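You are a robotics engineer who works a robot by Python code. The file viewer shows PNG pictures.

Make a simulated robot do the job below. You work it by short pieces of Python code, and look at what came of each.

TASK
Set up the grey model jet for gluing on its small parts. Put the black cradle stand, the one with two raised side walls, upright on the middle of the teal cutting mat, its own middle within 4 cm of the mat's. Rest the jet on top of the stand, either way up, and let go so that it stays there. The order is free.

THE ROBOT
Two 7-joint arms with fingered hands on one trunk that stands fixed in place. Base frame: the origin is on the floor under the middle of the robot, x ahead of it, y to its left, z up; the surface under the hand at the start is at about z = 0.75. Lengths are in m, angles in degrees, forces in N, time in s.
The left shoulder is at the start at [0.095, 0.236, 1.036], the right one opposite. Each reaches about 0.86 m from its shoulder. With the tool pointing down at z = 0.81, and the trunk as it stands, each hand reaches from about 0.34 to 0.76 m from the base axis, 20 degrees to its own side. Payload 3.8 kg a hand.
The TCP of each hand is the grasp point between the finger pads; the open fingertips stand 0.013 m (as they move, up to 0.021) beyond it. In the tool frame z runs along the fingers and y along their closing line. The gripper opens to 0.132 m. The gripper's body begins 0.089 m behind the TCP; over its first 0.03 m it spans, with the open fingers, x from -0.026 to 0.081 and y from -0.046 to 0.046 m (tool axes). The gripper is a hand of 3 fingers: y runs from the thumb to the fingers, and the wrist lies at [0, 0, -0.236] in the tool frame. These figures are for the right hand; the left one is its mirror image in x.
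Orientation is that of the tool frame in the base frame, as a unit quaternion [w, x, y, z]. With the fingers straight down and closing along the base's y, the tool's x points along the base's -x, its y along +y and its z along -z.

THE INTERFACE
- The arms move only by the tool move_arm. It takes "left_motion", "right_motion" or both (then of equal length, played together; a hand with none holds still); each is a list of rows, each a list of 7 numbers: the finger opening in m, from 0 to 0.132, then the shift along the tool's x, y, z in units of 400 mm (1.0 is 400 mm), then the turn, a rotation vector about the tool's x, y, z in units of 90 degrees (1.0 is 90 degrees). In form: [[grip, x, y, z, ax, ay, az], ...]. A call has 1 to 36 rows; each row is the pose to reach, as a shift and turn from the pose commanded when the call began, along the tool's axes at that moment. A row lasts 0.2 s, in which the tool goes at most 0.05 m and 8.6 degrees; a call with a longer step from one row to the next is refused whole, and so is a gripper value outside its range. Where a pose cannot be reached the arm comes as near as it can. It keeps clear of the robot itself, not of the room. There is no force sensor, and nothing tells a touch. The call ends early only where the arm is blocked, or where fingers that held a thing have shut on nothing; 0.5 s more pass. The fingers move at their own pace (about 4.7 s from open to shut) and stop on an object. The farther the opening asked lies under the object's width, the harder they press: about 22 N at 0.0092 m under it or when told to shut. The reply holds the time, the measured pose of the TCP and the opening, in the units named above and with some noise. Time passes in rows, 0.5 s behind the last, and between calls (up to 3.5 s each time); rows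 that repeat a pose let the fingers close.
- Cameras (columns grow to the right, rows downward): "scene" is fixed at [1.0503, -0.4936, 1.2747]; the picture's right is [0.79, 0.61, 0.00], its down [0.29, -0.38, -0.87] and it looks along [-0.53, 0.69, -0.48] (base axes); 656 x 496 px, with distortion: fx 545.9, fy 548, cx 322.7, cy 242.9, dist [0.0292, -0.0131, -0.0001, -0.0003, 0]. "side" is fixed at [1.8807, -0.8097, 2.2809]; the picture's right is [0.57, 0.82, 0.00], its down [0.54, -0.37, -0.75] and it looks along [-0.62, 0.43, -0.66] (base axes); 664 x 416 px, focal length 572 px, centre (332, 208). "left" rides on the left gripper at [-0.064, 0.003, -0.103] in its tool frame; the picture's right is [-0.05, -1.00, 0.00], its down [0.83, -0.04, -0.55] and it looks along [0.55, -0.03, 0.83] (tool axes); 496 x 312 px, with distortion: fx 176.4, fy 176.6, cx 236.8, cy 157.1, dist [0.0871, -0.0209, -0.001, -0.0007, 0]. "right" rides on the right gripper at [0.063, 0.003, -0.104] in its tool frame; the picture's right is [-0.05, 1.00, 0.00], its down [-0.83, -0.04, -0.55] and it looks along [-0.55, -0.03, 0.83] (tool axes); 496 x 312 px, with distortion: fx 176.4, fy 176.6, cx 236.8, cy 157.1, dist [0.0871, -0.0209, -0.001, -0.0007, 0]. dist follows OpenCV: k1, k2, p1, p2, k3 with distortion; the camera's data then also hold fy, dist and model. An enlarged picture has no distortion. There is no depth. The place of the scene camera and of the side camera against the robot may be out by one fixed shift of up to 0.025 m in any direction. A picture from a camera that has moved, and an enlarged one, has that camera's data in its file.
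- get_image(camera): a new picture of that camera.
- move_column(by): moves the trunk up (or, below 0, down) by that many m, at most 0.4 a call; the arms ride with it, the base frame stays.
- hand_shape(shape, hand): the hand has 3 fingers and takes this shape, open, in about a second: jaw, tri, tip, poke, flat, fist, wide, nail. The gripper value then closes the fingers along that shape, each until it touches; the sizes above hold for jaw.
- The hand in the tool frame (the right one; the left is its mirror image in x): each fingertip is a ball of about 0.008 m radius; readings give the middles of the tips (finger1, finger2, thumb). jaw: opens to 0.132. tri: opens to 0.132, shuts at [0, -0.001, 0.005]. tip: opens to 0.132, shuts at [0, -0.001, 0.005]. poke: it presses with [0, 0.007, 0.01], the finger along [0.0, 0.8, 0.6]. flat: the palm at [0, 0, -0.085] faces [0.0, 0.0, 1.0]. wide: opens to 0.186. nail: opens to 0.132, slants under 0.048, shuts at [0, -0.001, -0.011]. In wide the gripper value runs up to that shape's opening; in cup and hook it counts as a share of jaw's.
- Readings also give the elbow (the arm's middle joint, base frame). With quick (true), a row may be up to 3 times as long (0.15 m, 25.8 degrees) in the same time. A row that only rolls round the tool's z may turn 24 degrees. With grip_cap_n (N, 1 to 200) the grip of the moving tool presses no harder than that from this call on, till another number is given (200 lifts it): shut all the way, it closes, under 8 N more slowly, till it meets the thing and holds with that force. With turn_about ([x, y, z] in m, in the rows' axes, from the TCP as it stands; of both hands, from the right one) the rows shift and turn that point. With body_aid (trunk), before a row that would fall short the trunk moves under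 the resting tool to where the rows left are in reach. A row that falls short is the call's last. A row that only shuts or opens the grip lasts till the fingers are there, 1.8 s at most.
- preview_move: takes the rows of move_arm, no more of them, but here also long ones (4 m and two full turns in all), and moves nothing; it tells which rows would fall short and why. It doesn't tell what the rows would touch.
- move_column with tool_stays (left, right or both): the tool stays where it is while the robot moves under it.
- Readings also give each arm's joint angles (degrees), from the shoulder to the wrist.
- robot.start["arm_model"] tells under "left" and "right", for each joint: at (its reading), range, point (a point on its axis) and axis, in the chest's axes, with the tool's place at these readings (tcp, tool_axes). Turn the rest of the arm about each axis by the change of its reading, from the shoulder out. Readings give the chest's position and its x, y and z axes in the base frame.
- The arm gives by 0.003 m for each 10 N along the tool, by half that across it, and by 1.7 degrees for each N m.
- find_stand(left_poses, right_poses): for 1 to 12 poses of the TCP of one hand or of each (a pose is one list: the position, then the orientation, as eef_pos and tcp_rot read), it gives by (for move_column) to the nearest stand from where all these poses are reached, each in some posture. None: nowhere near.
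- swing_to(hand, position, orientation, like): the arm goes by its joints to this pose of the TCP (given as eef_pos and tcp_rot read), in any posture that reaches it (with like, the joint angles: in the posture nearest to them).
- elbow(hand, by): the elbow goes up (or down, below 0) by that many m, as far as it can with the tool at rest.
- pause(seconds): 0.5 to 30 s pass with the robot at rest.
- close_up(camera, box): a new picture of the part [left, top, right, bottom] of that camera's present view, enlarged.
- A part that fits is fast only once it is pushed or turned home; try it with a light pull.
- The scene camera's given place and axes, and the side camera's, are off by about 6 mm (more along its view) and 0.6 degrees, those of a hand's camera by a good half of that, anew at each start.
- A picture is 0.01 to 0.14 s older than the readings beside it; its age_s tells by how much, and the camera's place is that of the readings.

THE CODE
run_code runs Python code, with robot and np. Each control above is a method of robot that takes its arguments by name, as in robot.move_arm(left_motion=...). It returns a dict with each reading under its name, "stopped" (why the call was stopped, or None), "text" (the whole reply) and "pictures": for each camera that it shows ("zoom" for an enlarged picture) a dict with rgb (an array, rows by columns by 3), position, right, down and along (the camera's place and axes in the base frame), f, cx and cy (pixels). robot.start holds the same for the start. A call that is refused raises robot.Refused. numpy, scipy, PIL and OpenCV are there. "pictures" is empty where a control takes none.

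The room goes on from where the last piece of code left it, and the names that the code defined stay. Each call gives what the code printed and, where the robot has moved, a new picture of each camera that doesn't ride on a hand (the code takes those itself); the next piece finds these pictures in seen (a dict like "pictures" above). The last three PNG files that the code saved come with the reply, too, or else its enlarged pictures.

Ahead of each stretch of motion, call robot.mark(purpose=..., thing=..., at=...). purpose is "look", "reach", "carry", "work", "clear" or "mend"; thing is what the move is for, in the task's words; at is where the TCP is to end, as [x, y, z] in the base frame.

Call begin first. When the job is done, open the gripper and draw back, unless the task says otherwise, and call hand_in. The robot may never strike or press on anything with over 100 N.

Request:
begin()

```text
The code runs in /workdir/runs/start0.
time: 0.0
left_eef_pos: [0.4124, 0.4266, 1.0321]
left_tcp_rot: [0.0, 0.0, 1.0, 0.0]
left_opening: 0.132
left_shape: jaw
left_fingertips: [[-0.0125, 0.0741, 0.0055], [0.0117, 0.0742, 0.0048], [0.0002, -0.075, 0.0033]]
left_joint angles: [99.3, 106.7, -37.6, 101.9, -67.4, 115.2, -59.8]
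left_elbow: [0.1705, 0.5362, 1.1323]
right_eef_pos: [0.4736, -0.0375, 1.0358]
right_tcp_rot: [0.001, 0.0, 1.0, -0.001]
right_opening: 0.1317
right_shape: jaw
right_fingertips: [[0.0123, 0.0744, 0.005], [-0.0124, 0.074, 0.0048], [-0.0009, -0.0749, 0.0036]]
right_joint angles: [130.0, 44.7, -54.6, 89.6, 105.6, -115.2, -9.9]
right_elbow: [0.3994, -0.2943, 1.1357]
trunk travel left (down, up): [-0.337, 0.145]
chest position: [0.0483, -0.0003, 1.035]
chest axes: [[0.8651, 0.0, -0.5016], [0.0, 1.0, 0.0], [0.5016, 0.0, 0.8651]]
at 0 s; pictures: scene, side
```

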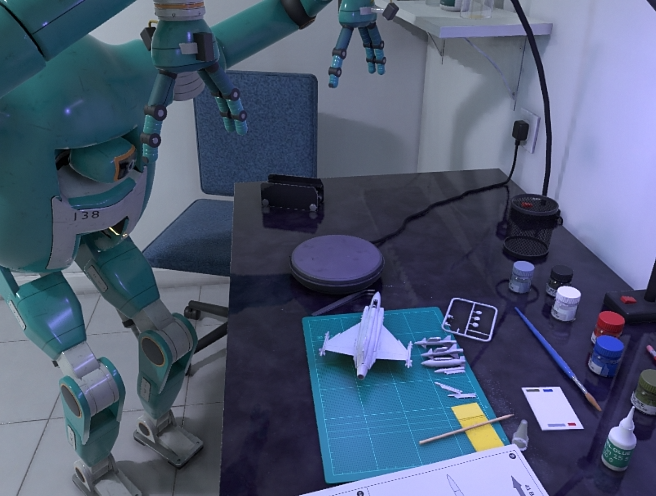

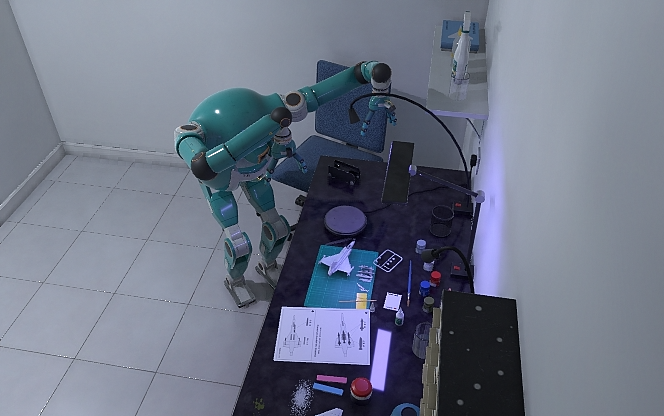

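```python
from PIL import Image
import json
print(robot.start.keys())
for k,v in robot.start['pictures'].items():
    print(k,{a:b for a,b in v.items() if a!='rgb'})
def save(p,name,scale=1):
    im=Image.fromarray(np.asarray(p['rgb']).astype(np.uint8))
    if scale!=1: im=im.resize((int(im.width*scale),int(im.height*scale)),Image.LANCZOS)
    im.save(name)
def meta(p): return {a:b for a,b in p.items() if a!='rgb'}
Z={}
for n,cam,box in [('stand','scene',[240,160,350,240]),('jet','scene',[300,275,450,395]),('mat','scene',[280,270,560,496])]:
    r=robot.close_up(camera=cam,box=box)
    Z[n]=r['pictures']['zoom']; save(Z[n],n+'.png'); print(n,Z[n]['rgb'].shape,meta(Z[n]))
```

```text
dict_keys(['stopped', 'text', 'time', 'left_eef_pos', 'left_tcp_rot', 'left_opening', 'left_shape', 'left_fingertips', 'left_joint angles', 'left_elbow', 'right_eef_pos', 'right_tcp_rot', 'right_opening', 'right_shape', 'right_fingertips', 'right_joint angles', 'right_elbow', 'trunk travel left (down, up)', 'chest position', 'chest axes', 'pictures', 'arm_model'])
scene {'position': array([ 1.0503, -0.4936,  1.2747]), 'right': array([0.7941, 0.6077, 0.    ]), 'down': array([ 0.2944, -0.3847, -0.8748]), 'along': array([-0.5316,  0.6947, -0.4845]), 'f': 545.9, 'cx': 322.7, 'cy': 242.9, 'fy': 548.0, 'dist': array([ 0.0292, -0.0131, -0.0001, -0.0003,  0.    ]), 'model': 'radial', 'age_s': 0.055}
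right {'position': array([ 0.4113, -0.0354,  1.1397]), 'right': array([0.0527, 0.9987, 0.    ]), 'down': array([ 0.8296, -0.0439,  0.5566]), 'along': array([ 0.5558, -0.0293, -0.8308]), 'f': 176.4, 'cx': 236.8, 'cy': 157.1, 'fy': 176.6, 'dist': array([ 0.0871, -0.0209, -0.001 , -0.0007,  0.    ]), 'model': 'radial', 'age_s': 0.047}
left {'position': array([0.4766, 0.4286, 1.1357]), 'right': array([ 0.051 , -0.9987,  0.0012]), 'down': array([-0.8307, -0.0419,  0.5551]), 'along': array([-0.5544, -0.0293, -0.8317]), 'f': 176.4, 'cx': 236.8, 'cy': 157.1, 'fy': 176.6, 'dist': array([ 0.0871, -0.0209, -0.001 , -0.0007,  0.    ]), 'model': 'radial', 'age_s': 0.02}
side {'position': array([ 1.8807, -0.8097,  2.2809]), 'right': array([0.5682, 0.8229, 0.    ]), 'down': array([ 0.5402, -0.373 , -0.7543]), 'along': array([-0.6208,  0.4286, -0.6565]), 'f': 571.5, 'cx': 332.0, 'cy': 208.0, 'age_s': 0.081}
stand (502, 656, 3) {'position': array([ 1.0503, -0.4936,  1.2747]), 'right': array([0.7941, 0.6077, 0.    ]), 'down': array([ 0.2944, -0.3847, -0.8748]), 'along': array([-0.5316,  0.6947, -0.4845]), 'f': 3257.0, 'cx': 492.9, 'cy': 505.5, 'age_s': 0.055}
jet (502, 656, 3) {'position': array([ 1.0503, -0.4936,  1.2747]), 'right': array([0.7941, 0.6077, 0.    ]), 'down': array([ 0.2944, -0.3847, -0.8748]), 'along': array([-0.5316,  0.6947, -0.4845]), 'f': 2297.0, 'cx': 108.2, 'cy': -134.6, 'age_s': 0.055}
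mat (502, 656, 3) {'position': array([ 1.0503, -0.4936,  1.2747]), 'right': array([0.7941, 0.6077, 0.    ]), 'down': array([ 0.2944, -0.3847, -0.8748]), 'along': array([-0.5316,  0.6947, -0.4845]), 'f': 1223.6, 'cx': 111.0, 'cy': -60.5, 'age_s': 0.055}
at 0 s; pictures: stand.png, jet.png, mat.png
```

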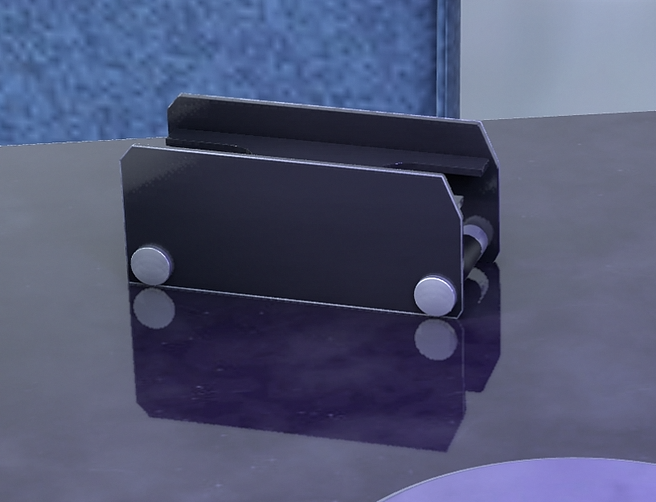

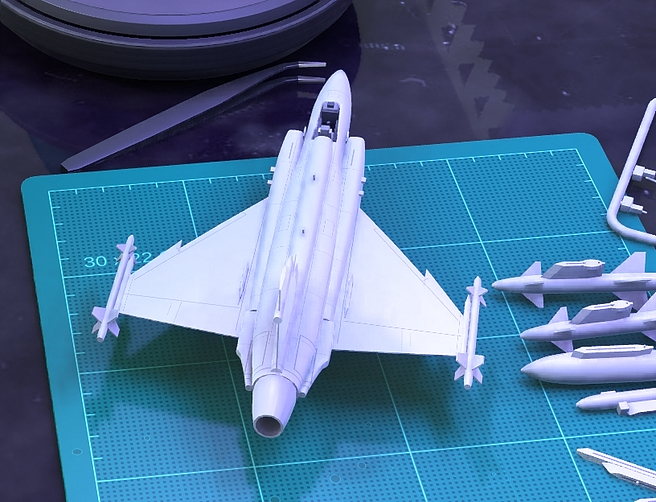

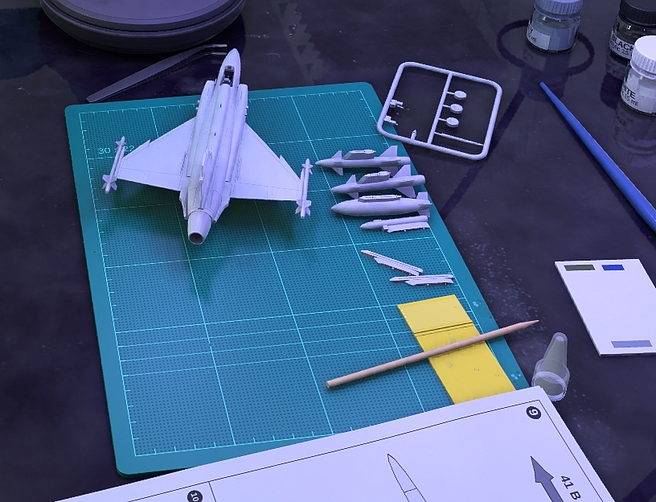

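```python
for n,cam,box in [('s_stand','side',[315,150,375,195]),('s_mat','side',[295,230,415,320])]:
    r=robot.close_up(camera=cam,box=box)
    Z[n]=r['pictures']['zoom']; save(Z[n],n+'.png',1.5); print(n,Z[n]['rgb'].shape,meta(Z[n]))
a=robot.start['pictures']['left']['rgb'];b=robot.start['pictures']['right']['rgb']
save({'rgb':np.vstack([a,b])},'hands.png',2)
```

```text
s_stand (416, 664, 3) {'position': array([ 1.8807, -0.8097,  2.2809]), 'right': array([0.5682, 0.8229, 0.    ]), 'down': array([ 0.5402, -0.373 , -0.7543]), 'along': array([-0.6208,  0.4286, -0.6565]), 'f': 5283.0, 'cx': 211.8, 'cy': 536.2, 'age_s': 0.081}
s_mat (416, 664, 3) {'position': array([ 1.8807, -0.8097,  2.2809]), 'right': array([0.5682, 0.8229, 0.    ]), 'down': array([ 0.5402, -0.373 , -0.7543]), 'along': array([-0.6208,  0.4286, -0.6565]), 'f': 2641.5, 'cx': 225.7, 'cy': -101.7, 'age_s': 0.081}
at 0 s; pictures: s_stand.png, s_mat.png, hands.png
```

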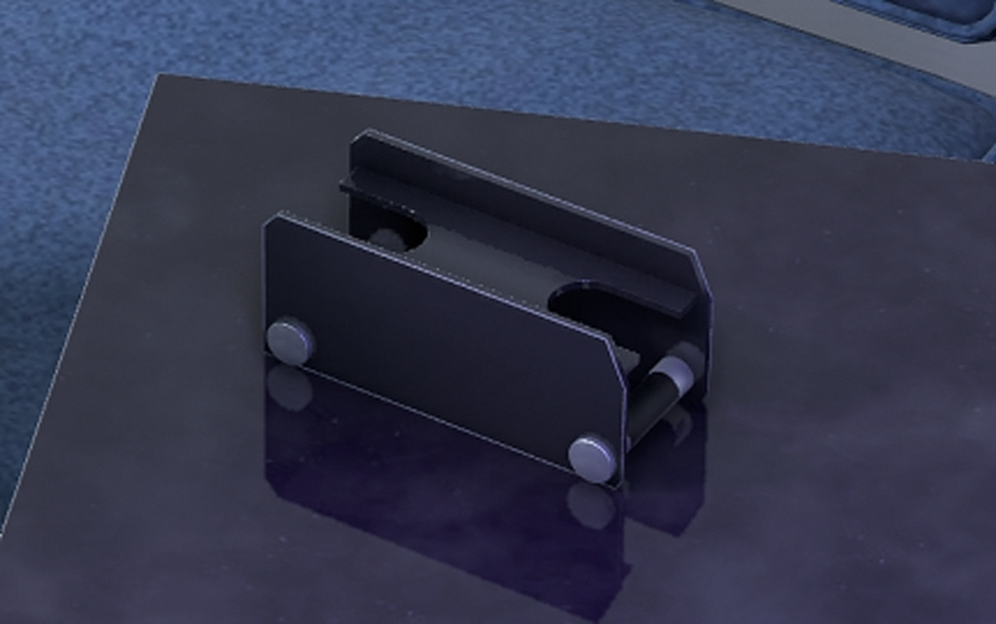

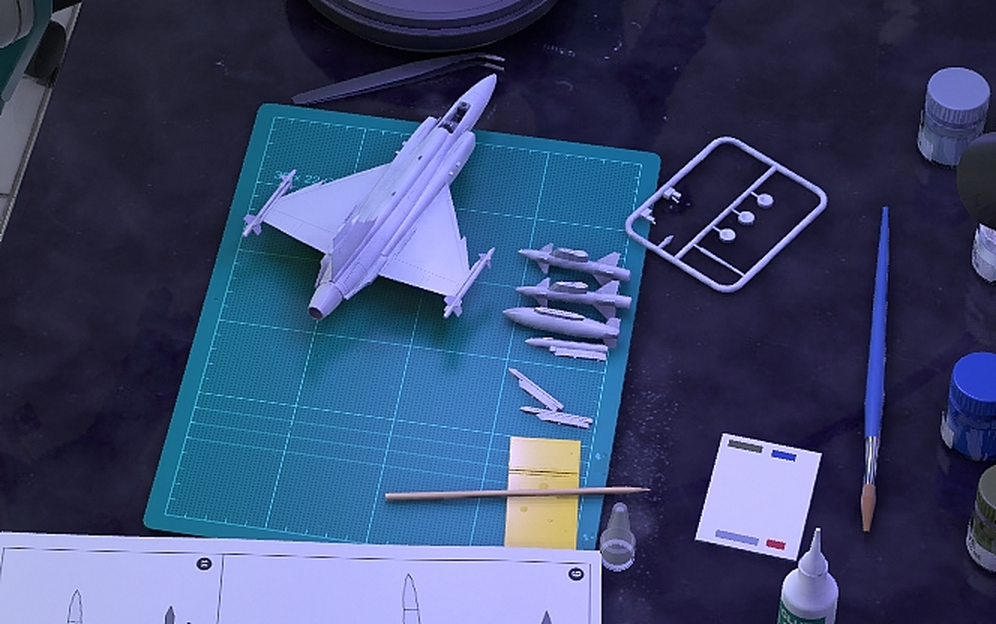

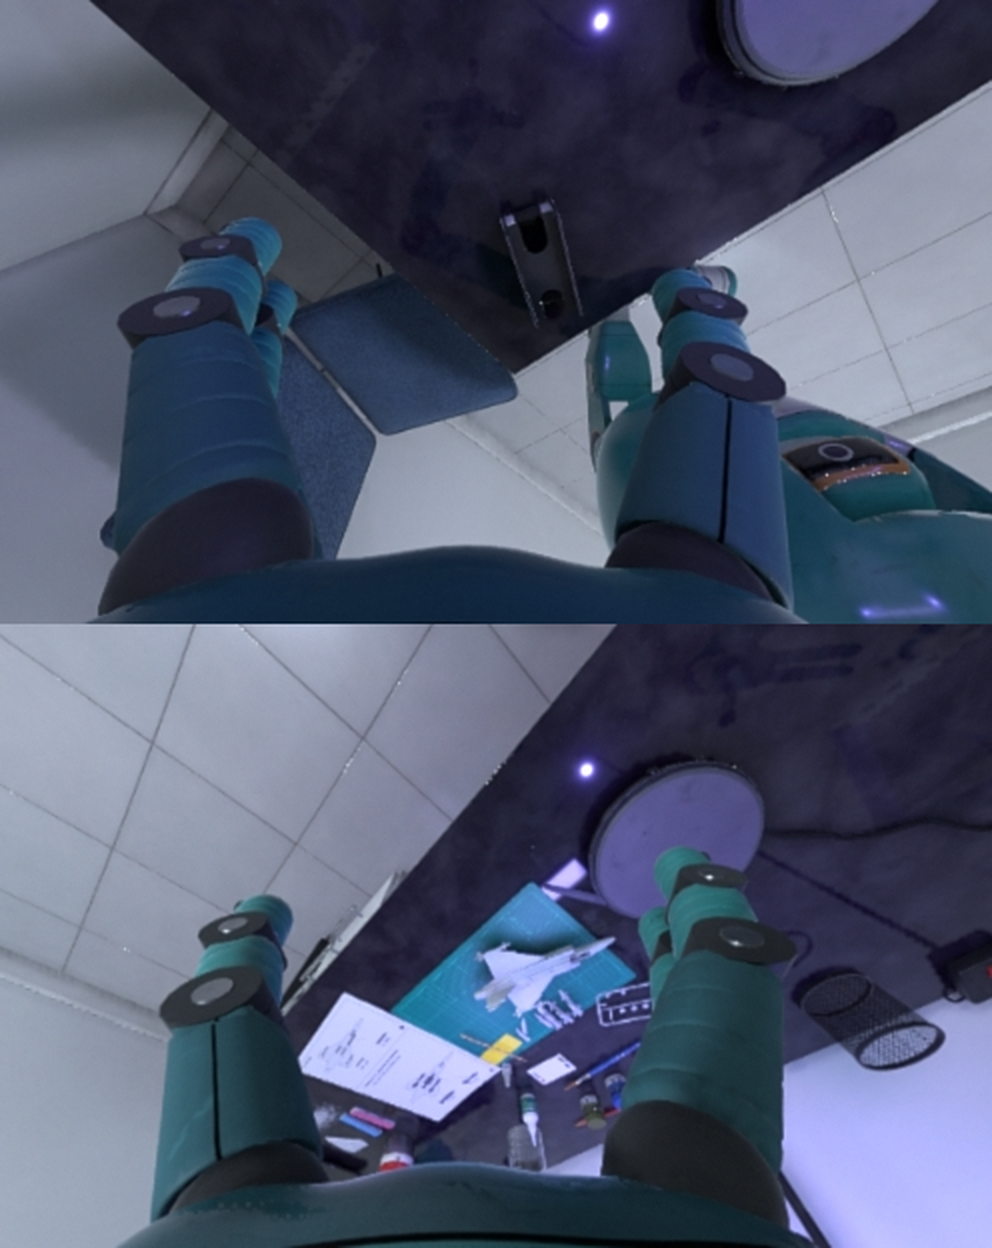

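```python
import cv2
def ray(p,u,v):
    fx=p['f'];fy=p.get('fy',fx)
    if 'dist' in p and p['dist'] is not None:
        K=np.array([[fx,0,p['cx']],[0,fy,p['cy']],[0,0,1]])
        x,y=cv2.undistortPoints(np.array([[[u,v]]],float),K,np.array(p['dist'],float))[0,0]
    else: x,y=(u-p['cx'])/fx,(v-p['cy'])/fy
    d=np.array(p['along'])+x*np.array(p['right'])+y*np.array(p['down'])
    return np.array(p['position']),d/np.linalg.norm(d)
def onz(p,u,v,z):
    o,d=ray(p,u,v); return o+d*(z-o[2])/d[2]
def tri(*obs):
    A=np.zeros((3,3));b=np.zeros(3);R=[]
    for p,u,v in obs:
        o,d=ray(p,u,v);M=np.eye(3)-np.outer(d,d);A+=M;b+=M@o;R.append((o,M))
    X=np.linalg.solve(A,b)
    return X.round(4),[round(float(np.linalg.norm(M@(X-o))),4) for o,M in R]
def proj(p,X):
    X=np.atleast_2d(X)-np.array(p['position'])
    c=np.stack([X@p['right'],X@p['down'],X@p['along']],1)
    fx=p['f'];fy=p.get('fy',fx)
    K=np.array([[fx,0,p['cx']],[0,fy,p['cy']],[0,0,1]])
    return cv2.projectPoints(c,np.zeros(3),np.zeros(3),K,np.array(p.get('dist',np.zeros(5)),float))[0][:,0]
np.set_printoptions(suppress=True,precision=4)
s=1/1.5
pairs={
'mat FL':((Z['mat'],65,106),(Z['s_mat'],260*s,102*s)),
'mat FR':((Z['mat'],371,81),(Z['s_mat'],661*s,153*s)),
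'mat NL':((Z['mat'],118,477),(Z['s_mat'],142*s,527*s)),
'grid FL':((Z['jet'],49,192),(Z['s_mat'],273*s,118*s)),
'grid FR':((Z['jet'],577,149),(Z['s_mat'],645*s,165*s)),
'nose':((Z['jet'],341,70),(Z['s_mat'],495*s,75*s)),
'nozzle':((Z['jet'],268,426),(Z['s_mat'],316*s,313*s)),
'toothp end':((Z['mat'],328,385),(Z['s_mat'],387*s,497*s)),
'st near BL':((Z['stand'],129,283),(Z['s_stand'],266*s,354*s)),
'st near BR':((Z['stand'],461,318),(Z['s_stand'],622*s,489*s)),
'st near TL':((Z['stand'],133,146),(Z['s_stand'],279*s,212*s)),
'st near TR':((Z['stand'],443,174),(Z['s_stand'],608*s,335*s)),
'st far TL':((Z['stand'],181,94),(Z['s_stand'],367*s,129*s)),
'st far TR':((Z['stand'],481,121),(Z['s_stand'],694*s,249*s)),
'knobL':((Z['stand'],150,265),(Z['s_stand'],289*s,343*s)),
'knobR':((Z['stand'],434,297),(Z['s_stand'],591*s,460*s)),
}
for k,o in pairs.items():
    print(k,*tri(*o),'|',onz(*o[0],0.75),onz(*o[1],0.75))
for n,cam,box in [('l_stand','left',[225,85,325,175]),('r_jet','right',[190,110,340,240])]:
    r=robot.close_up(camera=cam,box=box)
    Z[n]=r['pictures']['zoom']; save(Z[n],n+'.png',2); print(n,Z[n]['rgb'].shape,meta(Z[n]))
```

```text
mat FL [0.6199 0.0127 0.7847] [0.0054, 0.0054] | [0.597 0.045 0.75 ] [0.5835 0.0336 0.75  ]
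mat FR [0.7691 0.166  0.7827] [0.0046, 0.0046] | [0.7557 0.2046 0.75  ] [0.7392 0.1902 0.75  ]
mat NL [ 0.8276 -0.1973  0.7911] [0.0017, 0.0017] | [ 0.8101 -0.174   0.75  ] [ 0.7969 -0.1789  0.75  ]
grid FL [0.6339 0.0113 0.7855] [0.0049, 0.0049] | [0.6106 0.0444 0.75  ] [0.5978 0.0325 0.75  ]
grid FR [0.7667 0.1572 0.7778] [0.0038, 0.0038] | [0.7552 0.1894 0.75  ] [0.7414 0.1776 0.75  ]
nose [0.6876 0.1173 0.802 ] [0.0045, 0.0045] | [0.6539 0.18   0.75  ] [0.6396 0.1521 0.75  ]
nozzle [ 0.776  -0.0601  0.8073] [0.0032, 0.0032] | [ 0.7462 -0.0102  0.75  ] [ 0.729  -0.0288  0.75  ]
toothp end [ 0.8759 -0.0878  0.7855] [0.0021, 0.0021] | [ 0.865  -0.0608  0.75  ] [ 0.8499 -0.0689  0.75  ]
st near BL [0.2783 0.2844 0.7706] [0.0078, 0.0078] | [0.2591 0.3132 0.75  ] [0.2461 0.2991 0.75  ]
st near BR [0.3972 0.3321 0.7734] [0.0071, 0.0071] | [0.3779 0.3656 0.75  ] [0.3645 0.3511 0.75  ]
st near TL [0.2782 0.2901 0.8229] [0.0082, 0.0082] | [0.1687 0.4126 0.75  ] [0.187  0.3445 0.75  ]
st near TR [0.389 0.332 0.827] [0.0075, 0.0075] | [0.2891 0.4677 0.75  ] [0.2994 0.3934 0.75  ]
st far TL [0.2602 0.3356 0.8243] [0.0083, 0.0083] | [0.1456 0.4676 0.75  ] [0.1661 0.3936 0.75  ]
st far TR [0.3699 0.3784 0.8272] [0.0076, 0.0076] | [0.2668 0.522  0.75  ] [0.2787 0.4427 0.75  ]
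knobL [0.2871 0.287  0.7794] [0.0078, 0.0078] | [0.2544 0.33   0.75  ] [0.2456 0.3082 0.75  ]
knobR [0.3889 0.3267 0.7814] [0.0074, 0.0074] | [0.3587 0.3738 0.75  ] [0.3475 0.3517 0.75  ]
l_stand (312, 496, 3) {'position': array([0.4766, 0.4286, 1.1357]), 'right': array([ 0.051 , -0.9987,  0.0012]), 'down': array([-0.8307, -0.0419,  0.5551]), 'along': array([-0.5544, -0.0293, -0.8317]), 'f': 619.1, 'cx': 116.7, 'cy': 248.9, 'age_s': 0.02}
r_jet (312, 496, 3) {'position': array([ 0.4113, -0.0354,  1.1397]), 'right': array([0.0527, 0.9987, 0.    ]), 'down': array([ 0.8296, -0.0439,  0.5566]), 'along': array([ 0.5558, -0.0293, -0.8308]), 'f': 429.3, 'cx': 182.0, 'cy': 113.5, 'age_s': 0.047}
at 0 s; pictures: l_stand.png, r_jet.png
```

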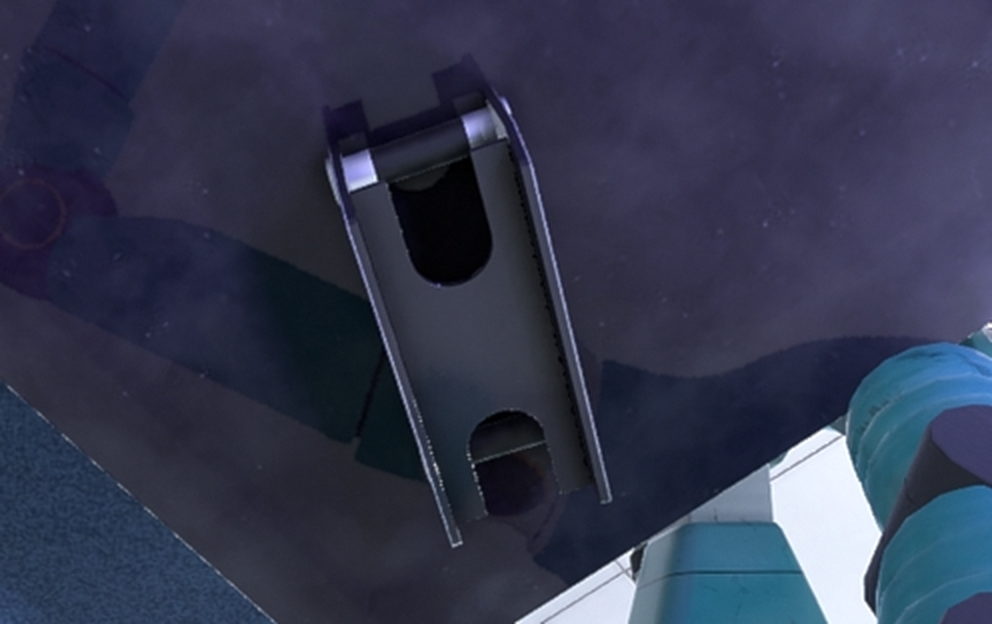

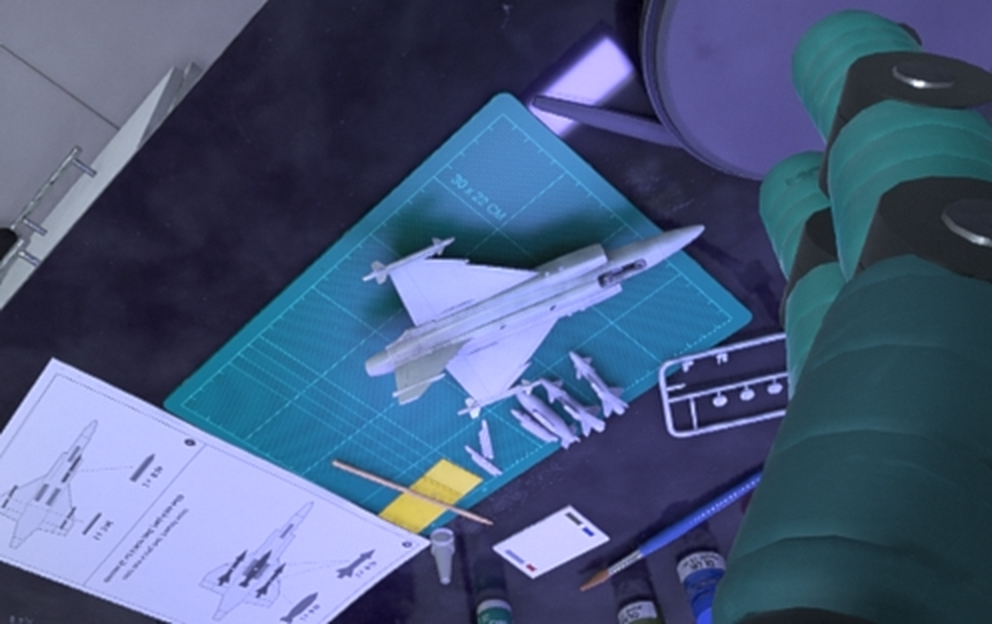

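```python
from scipy.optimize import least_squares
from scipy.spatial.transform import Rotation as Rot
h=0.5
camof={'stand':'scene','jet':'scene','mat':'scene','s_stand':'side','s_mat':'side','l_stand':'left','r_jet':'right'}
def S(u,k): return (u+0.5)/k-0.5
obs={}
def add(name,pic,u,v,k=1): obs.setdefault(name,[]).append((pic,S(u,k),S(v,k)))
for n,a,b in [('mat FL',('mat',65,106),('s_mat',260,102)),('mat FR',('mat',371,81),('s_mat',661,153)),('mat NL',('mat',118,477),('s_mat',142,527)),
('grid FL',('jet',49,192),('s_mat',273,118)),('grid FR',('jet',577,149),('s_mat',645,165)),('grid NL',('mat',134,455),('s_mat',166,512)),('nose',('jet',341,70),('s_mat',495,75)),('nozzle',('jet',268,426),('s_mat',316,313)),
('tp',('mat',328,385),('s_mat',387,497)),('tp2',('mat',539,321),('s_mat',651,489)),('nBL',('stand',129,283),('s_stand',266,354)),('nBR',('stand',461,318),('s_stand',622,489)),('nTL',('stand',133,146),('s_stand',279,212)),('nTR',('stand',443,174),('s_stand',608,335)),
('fTL',('stand',181,94),('s_stand',367,129)),('fTR',('stand',481,121),('s_stand',694,249)),('kL',('stand',150,265),('s_stand',289,343)),('kR',('stand',434,297),('s_stand',591,460)),
('decal1',('mat',555,261),('s_mat',724,433)),('decal2',('mat',600,355),('s_mat',696,539)),('yel1',('mat',398,305),('s_mat',511,437)),('yel2',('mat',453,295),('s_mat',580,440)),('paper',('mat',540,386),('s_mat',600,551))]:
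    add(n,*a);add(n,*b,1.5)
for n,u,v in [('mat FL',505,88),('mat FR',756,317),('mat NL',160,406),('grid FL',503,113),('grid FR',738,317),('grid NL',179,406),('nose',704,229),('tp',334,464),('tp2',493,524),('decal1',572,506),('decal2',494,546),('yel1',442,459),('yel2',483,479),('paper',430,542)]: add(n,'r_jet',u,v,2)
for n,u,v in [('nTL',605,499),('nTR',529,166),('fTL',456,543),('fTR',350,219)]: add(n,'l_stand',u,v,2)
cams=['scene','side','left','right']
def corr(p,cam,x):
    i=cams.index(cam); t=x[3+6*i:6+6*i]; r=x[6+6*i:9+6*i]
    B=np.stack([p['right'],p['down'],p['along']],1)
    B2=B@Rot.from_rotvec(r).as_matrix()
    q=dict(p); q['position']=np.array(p['position'])+B@t+(x[:3] if i<2 else 0)
    q['right'],q['down'],q['along']=B2.T
    return q
onmat=['mat FL','mat FR','mat NL','grid FL','grid FR','grid NL']
ontab=['nBL','nBR','decal1','decal2']
def BA(verbose=True):
    names=list(obs)
    P0=np.array([tri(*[(Z[a],u,v) for a,u,v in obs[n]])[0] for n in names])
    def res(x):
        P=dict(zip(names,x[28:].reshape(-1,3))); zt=x[27]
        C={k:corr(Z[k],camof[k],x) for k in camof}
        r=[x[:3]/0.012,[(zt-0.75)/0.01]]
        for i in range(4):
            r+= [x[3+6*i:6+6*i]/(np.array([.004,.004,.006]) if i<2 else .0025), x[6+6*i:9+6*i]/np.radians(.45 if i<2 else .27)]
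        for n in names:
            for a,u,v in obs[n]:
                o,d=ray(C[a],u,v); e=P[n]-o; r.append((e-d*(d@e))/0.001)
            if n in onmat: r.append([(P[n][2]-zt-0.002)/0.0007])
            if n in ontab: r.append([(P[n][2]-zt)/0.0007])
        return np.concatenate(r)
    x0=np.r_[np.zeros(27),0.75,P0.ravel()]
    sol=least_squares(res,x0)
    x=sol.x; P=dict(zip(names,x[28:].reshape(-1,3)))
    if verbose:
        print('cost',sol.cost,'shift',x[:3],'zt',x[27])
        for i in range(4): print(cams[i],x[3+6*i:6+6*i],np.degrees(x[6+6*i:9+6*i]))
        for n in names: print(n,P[n])
    return x,P
X,P=BA()
print(np.linalg.norm(P['mat FL']-P['mat FR']),np.linalg.norm(P['mat FL']-P['mat NL']),(P['mat FR']+P['mat NL'])/2)
print(np.linalg.norm(P['grid FL']-P['grid FR']),np.linalg.norm(P['grid FL']-P['grid NL']))
```

```text
cost 8.55226232131605 shift [-0.0041 -0.0045 -0.0095] zt 0.7478846725070654
scene [-0.0002  0.0002  0.0024] [-0.0039 -0.4574  0.1403]
side [-0.0007  0.0008 -0.0008] [-0.072   0.1767  0.1724]
left [ 0.0003 -0.0002  0.0003] [ 0.027   0.0181 -0.0235]
right [ 0.0005  0.0006 -0.0007] [-0.152   0.1281  0.0256]
mat FL [0.595 0.026 0.75 ]
mat FR [0.7505 0.1805 0.7502]
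mat NL [ 0.805  -0.1859  0.7496]
grid FL [0.6087 0.0253 0.7499]
grid FR [0.7502 0.1688 0.7495]
grid NL [ 0.8043 -0.1722  0.7502]
nose [0.669  0.1284 0.7732]
nozzle [ 0.7561 -0.0489  0.7737]
tp [ 0.8603 -0.0784  0.7534]
tp2 [0.9305 0.0305 0.7532]
nBL [0.2588 0.2917 0.7479]
nBR [0.3765 0.3429 0.7478]
nTL [0.2603 0.2963 0.8018]
nTR [0.3691 0.3418 0.8032]
fTL [0.2418 0.3424 0.8031]
fTR [0.3506 0.3886 0.8036]
kL [0.2673 0.2946 0.7564]
kR [0.3677 0.3378 0.7556]
decal1 [0.9198 0.0862 0.7481]
decal2 [0.964  0.0326 0.7476]
yel1 [ 0.8631 -0.005   0.7514]
yel2 [0.8843 0.0222 0.7511]
paper [ 0.9474 -0.0142  0.7543]
0.21916354312501368 0.2983433254920693 [ 0.7777 -0.0027  0.7499]
0.2015676345177846 0.2780530659714667
at 0 s; pictures: none, as the robot has not moved
```

```python
for n,cam,box in [('s_lamps','side',[320,60,540,320]),('s_jet','side',[312,235,368,282]),('r_jet2','right',[215,145,305,205])]:
    r=robot.close_up(camera=cam,box=box)
    Z[n]=r['pictures']['zoom']; camof[n]=cam; save(Z[n],n+'.png',2); print(n,Z[n]['rgb'].shape,meta(Z[n]))
print(robot.start['arm_model'])
```

```text
s_lamps (416, 664, 3) {'position': array([ 1.8807, -0.8097,  2.2809]), 'right': array([0.5682, 0.8229, 0.    ]), 'down': array([ 0.5402, -0.373 , -0.7543]), 'along': array([-0.6208,  0.4286, -0.6565]), 'f': 914.4, 'cx': 175.2, 'cy': 236.8, 'age_s': 0.081}
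s_jet (416, 664, 3) {'position': array([ 1.8807, -0.8097,  2.2809]), 'right': array([0.5682, 0.8229, 0.    ]), 'down': array([ 0.5402, -0.373 , -0.7543]), 'along': array([-0.6208,  0.4286, -0.6565]), 'f': 5058.2, 'cx': 261.2, 'cy': -239.0, 'age_s': 0.081}
r_jet2 (312, 496, 3) {'position': array([ 0.4113, -0.0354,  1.1397]), 'right': array([0.0527, 0.9987, 0.    ]), 'down': array([ 0.8296, -0.0439,  0.5566]), 'along': array([ 0.5558, -0.0293, -0.8308]), 'f': 922.7, 'cx': 128.7, 'cy': 62.9, 'age_s': 0.047}
{'left': {'at': [99.27, 106.74, -37.62, 101.85, -67.39, 115.16, -59.77], 'range': [[-66.0, 170.0], [-23.0, 147.0], [-147.0, 147.0], [2.0, 144.0], [-164.0, 164.0], [-115.0, 115.0], [-172.0, 172.0]], 'point': [[0.02, 0.1739, 0.0], [0.0401, 0.2359, 0.0226], [0.0409, 0.3283, 0.0513], [0.0567, 0.536, 0.1431], [0.1039, 0.5187, 0.2292], [0.1976, 0.4266, 0.3831], [0.2252, 0.4265, 0.3355]], 'axis': [[0.0, -0.9553, -0.2955], [-0.161, -0.2917, 0.9429], [-0.0077, -0.9549, -0.2967], [0.88, 0.1345, -0.4555], [-0.4632, 0.4551, -0.7605], [0.4353, 0.8643, 0.2521], [-0.5018, 0.0004, 0.865]], 'slides': [False, False, False, False, False, False, False], 'tcp': [0.3162, 0.4265, 0.1787], 'tool_axes': [[-0.865, -0.0005, -0.5018], [-0.0002, 1.0, -0.0006], [0.5018, -0.0004, -0.865]]}, 'right': {'at': [129.96, 44.67, -54.59, 89.65, 105.64, -115.17, -9.86], 'range': [[-66.0, 170.0], [-23.0, 147.0], [-147.0, 147.0], [2.0, 144.0], [-164.0, 164.0], [-115.0, 115.0], [-172.0, 172.0]], 'point': [[0.02, -0.1739, 0.0], [0.0356, -0.233, 0.032], [0.1014, -0.2594, 0.0978], [0.2524, -0.2944, 0.2645], [0.2649, -0.2177, 0.327], [0.2488, -0.0373, 0.4172], [0.2765, -0.0373, 0.3696]], 'axis': [[0.0, -0.9553, 0.2955], [0.6422, -0.2265, -0.7323], [0.68, -0.2724, 0.6807], [-0.7284, -0.3572, 0.5847], [-0.0797, 0.8917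, 0.4455], [0.8517, -0.1713, 0.4952], [0.5026, 0.0, -0.8645]], 'slides': [False, False, False, False, False, False, False], 'tcp': [0.3676, -0.0373, 0.2128], 'tool_axes': [[-0.8645, 0.0, -0.5026], [0.0, 1.0, -0.0001], [0.5026, 0.0, -0.8645]]}}
at 0 s; pictures: s_lamps.png, s_jet.png, r_jet2.png
```

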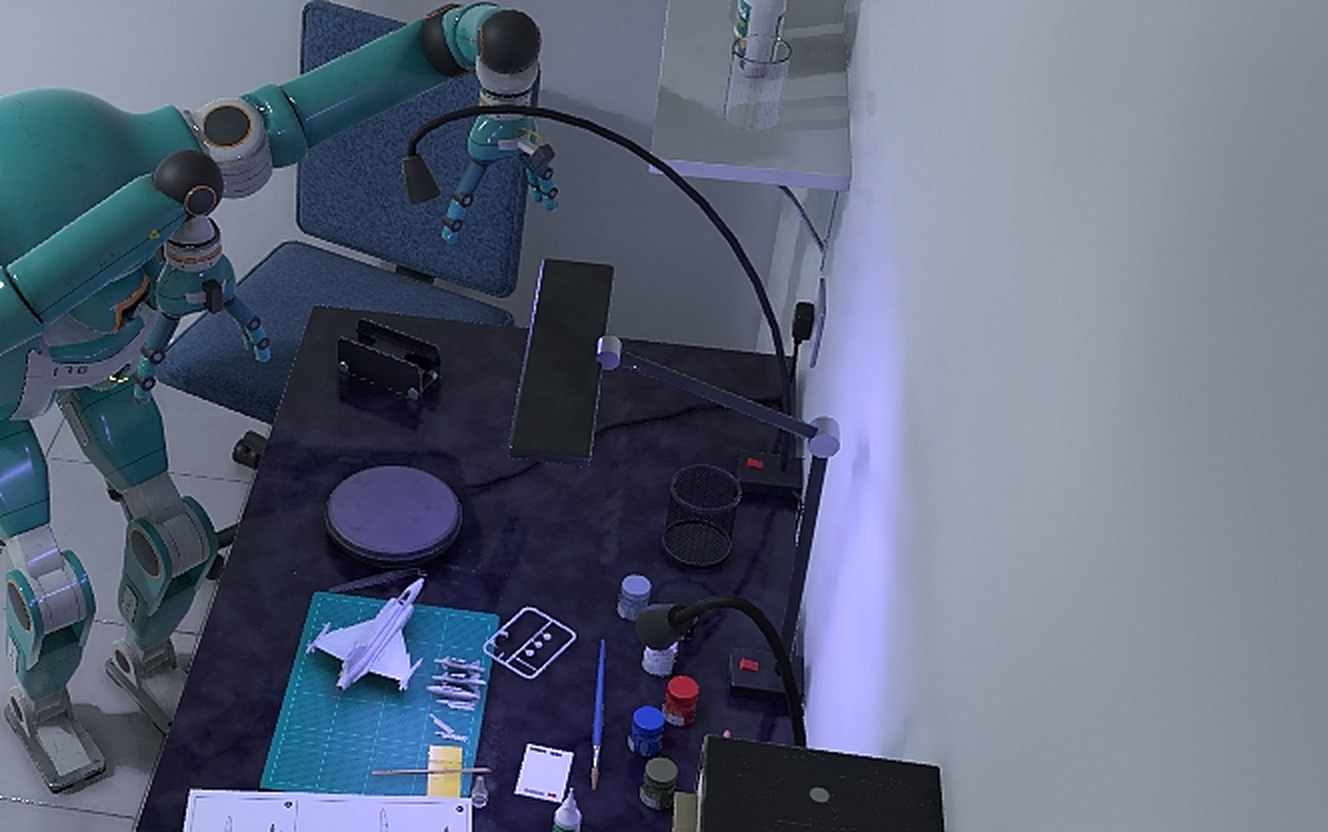

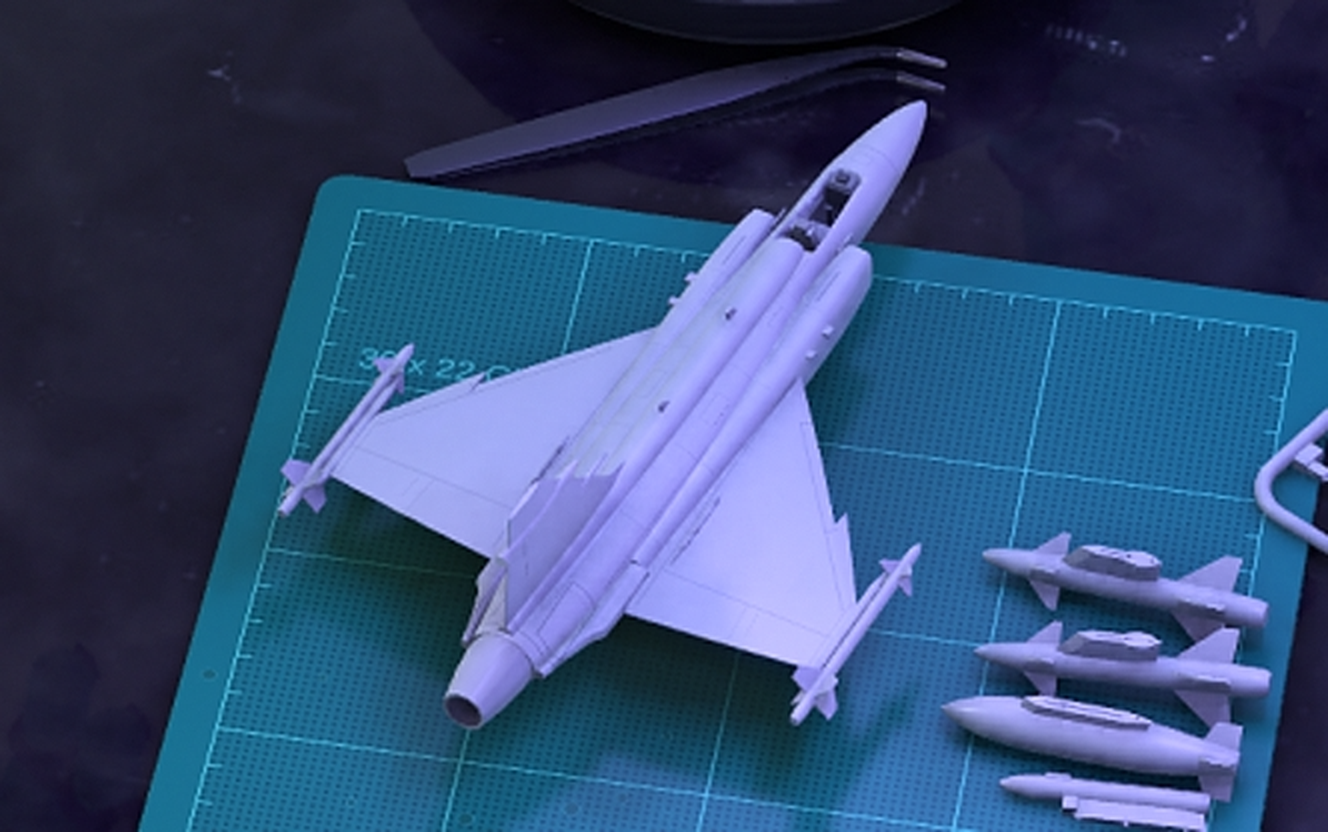

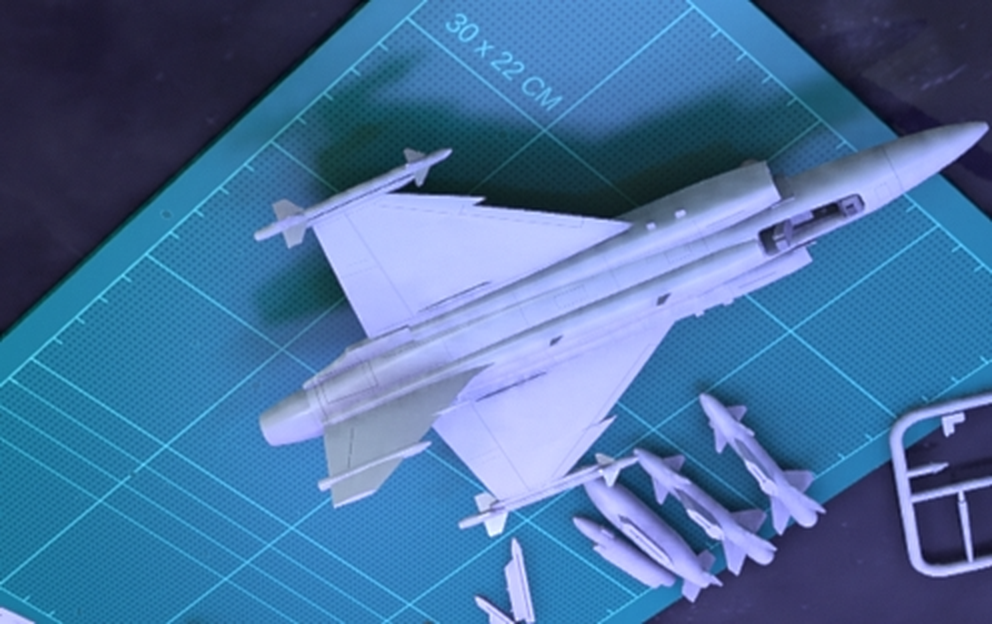

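```python
for n,a,b,c in [('LmN',(132,236),(411,345),(452,151)),('LmT',(100,339),(284,513),(255,237)),('RmN',(478,278),(919,545),(637,458)),('RmT',(467,387),(795,722),(460,525)),
('LLE',(267,198),(659,327),(632,224)),('RLE',(360,208),(803,381),(675,321)),('LTE',(237,336),(491,558),(368,338)),('RTE',(333,349),(626,613),None),
('ant1',(314,178),(730,315),(663,299)),('ant2',(303,232),(663,407),(555,341)),('pL1',(272,169),(690,277),(681,214)),('pL2',(269,182),(674,301),(651,226)),('pR1',(364,179),(828,332),(729,302)),('pR2',(362,193),(812,357),(700,314)),
('nose2',(341,70),(923,101),(989,125)),('noz2',(268,426),(462,710),(266,430)),('podR',(277,320),(494,563),(321,486)),('podF',(294,255),(574,463),(431,444))]:
    add(n,'jet',*a);add(n,'s_jet',*b,2)
    if c: add(n,'r_jet2',*c,2)
X,P=BA(False)
ja=P['nose2']-P['noz2'];print('len',np.linalg.norm(ja),ja);ja[2]=0;ja/=np.linalg.norm(ja); jl=np.array([-ja[1],ja[0],0]); J0=P['noz2'].copy();J0[2]=0.75
print('heading',np.degrees(np.arctan2(ja[1],ja[0])),J0,X[27])
JB=np.stack([ja,jl,[0,0,1]],1)
for n in list(P)[-18:]: print(n,P[n],(P[n]-J0)@JB)
def C(k): return corr(Z[k],camof[k],X)
# more zooms
for n,cam,box in [('r_nose','right',[262,155,300,185]),('c_nose','scene',[350,285,400,335]),('r_tail','right',[225,160,270,200])]:
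    r=robot.close_up(camera=cam,box=box)
    Z[n]=r['pictures']['zoom']; camof[n]=cam; save(Z[n],n+'.png',2)
```

```text
len 0.19948134906819856 [-0.0882  0.1789 -0.002 ]
heading 116.23114027748727 [ 0.7565 -0.0498  0.75  ] 0.7476332627202261
LmN [ 0.6674 -0.0008  0.7741] [0.0833 0.0582 0.0241]
LmT [ 0.6914 -0.0491  0.774 ] [0.0294 0.0581 0.024 ]
RmN [0.7723 0.0508 0.7743] [ 0.0833 -0.0586  0.0243]
RmT [0.796  0.0028 0.7737] [ 0.0297 -0.0587  0.0237]
LLE [0.6921 0.0442 0.7741] [0.1128 0.0162 0.0241]
RLE [0.7226 0.0574 0.7759] [ 0.1111 -0.017   0.0259]
LTE [ 0.7256 -0.0217  0.7743] [0.0389 0.0153 0.0243]
RTE [ 0.753  -0.0076  0.7736] [ 0.0394 -0.0156  0.0236]
ant1 [0.707  0.051  0.7857] [ 0.1123 -0.0001  0.0357]
ant2 [0.7198 0.0249 0.7849] [ 0.0832 -0.0001  0.0349]
pL1 [0.6869 0.0554 0.7777] [0.1251 0.016  0.0277]
pL2 [0.6904 0.0485 0.7776] [0.1174 0.0159 0.0276]
pR1 [0.7157 0.0697 0.7776] [ 0.1253 -0.0162  0.0276]
pR2 [0.7194 0.0628 0.7774] [ 0.1174 -0.0165  0.0274]
nose2 [0.6683 0.1291 0.7723] [0.1995 0.     0.0223]
noz2 [ 0.7565 -0.0498  0.7743] [0.     0.     0.0243]
podR [ 0.7494 -0.0362  0.8028] [0.0153 0.0003 0.0528]
podF [ 0.7364 -0.0079  0.8032] [ 0.0464 -0.0005  0.0532]
at 0 s; pictures: r_nose.png, c_nose.png, r_tail.png
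```

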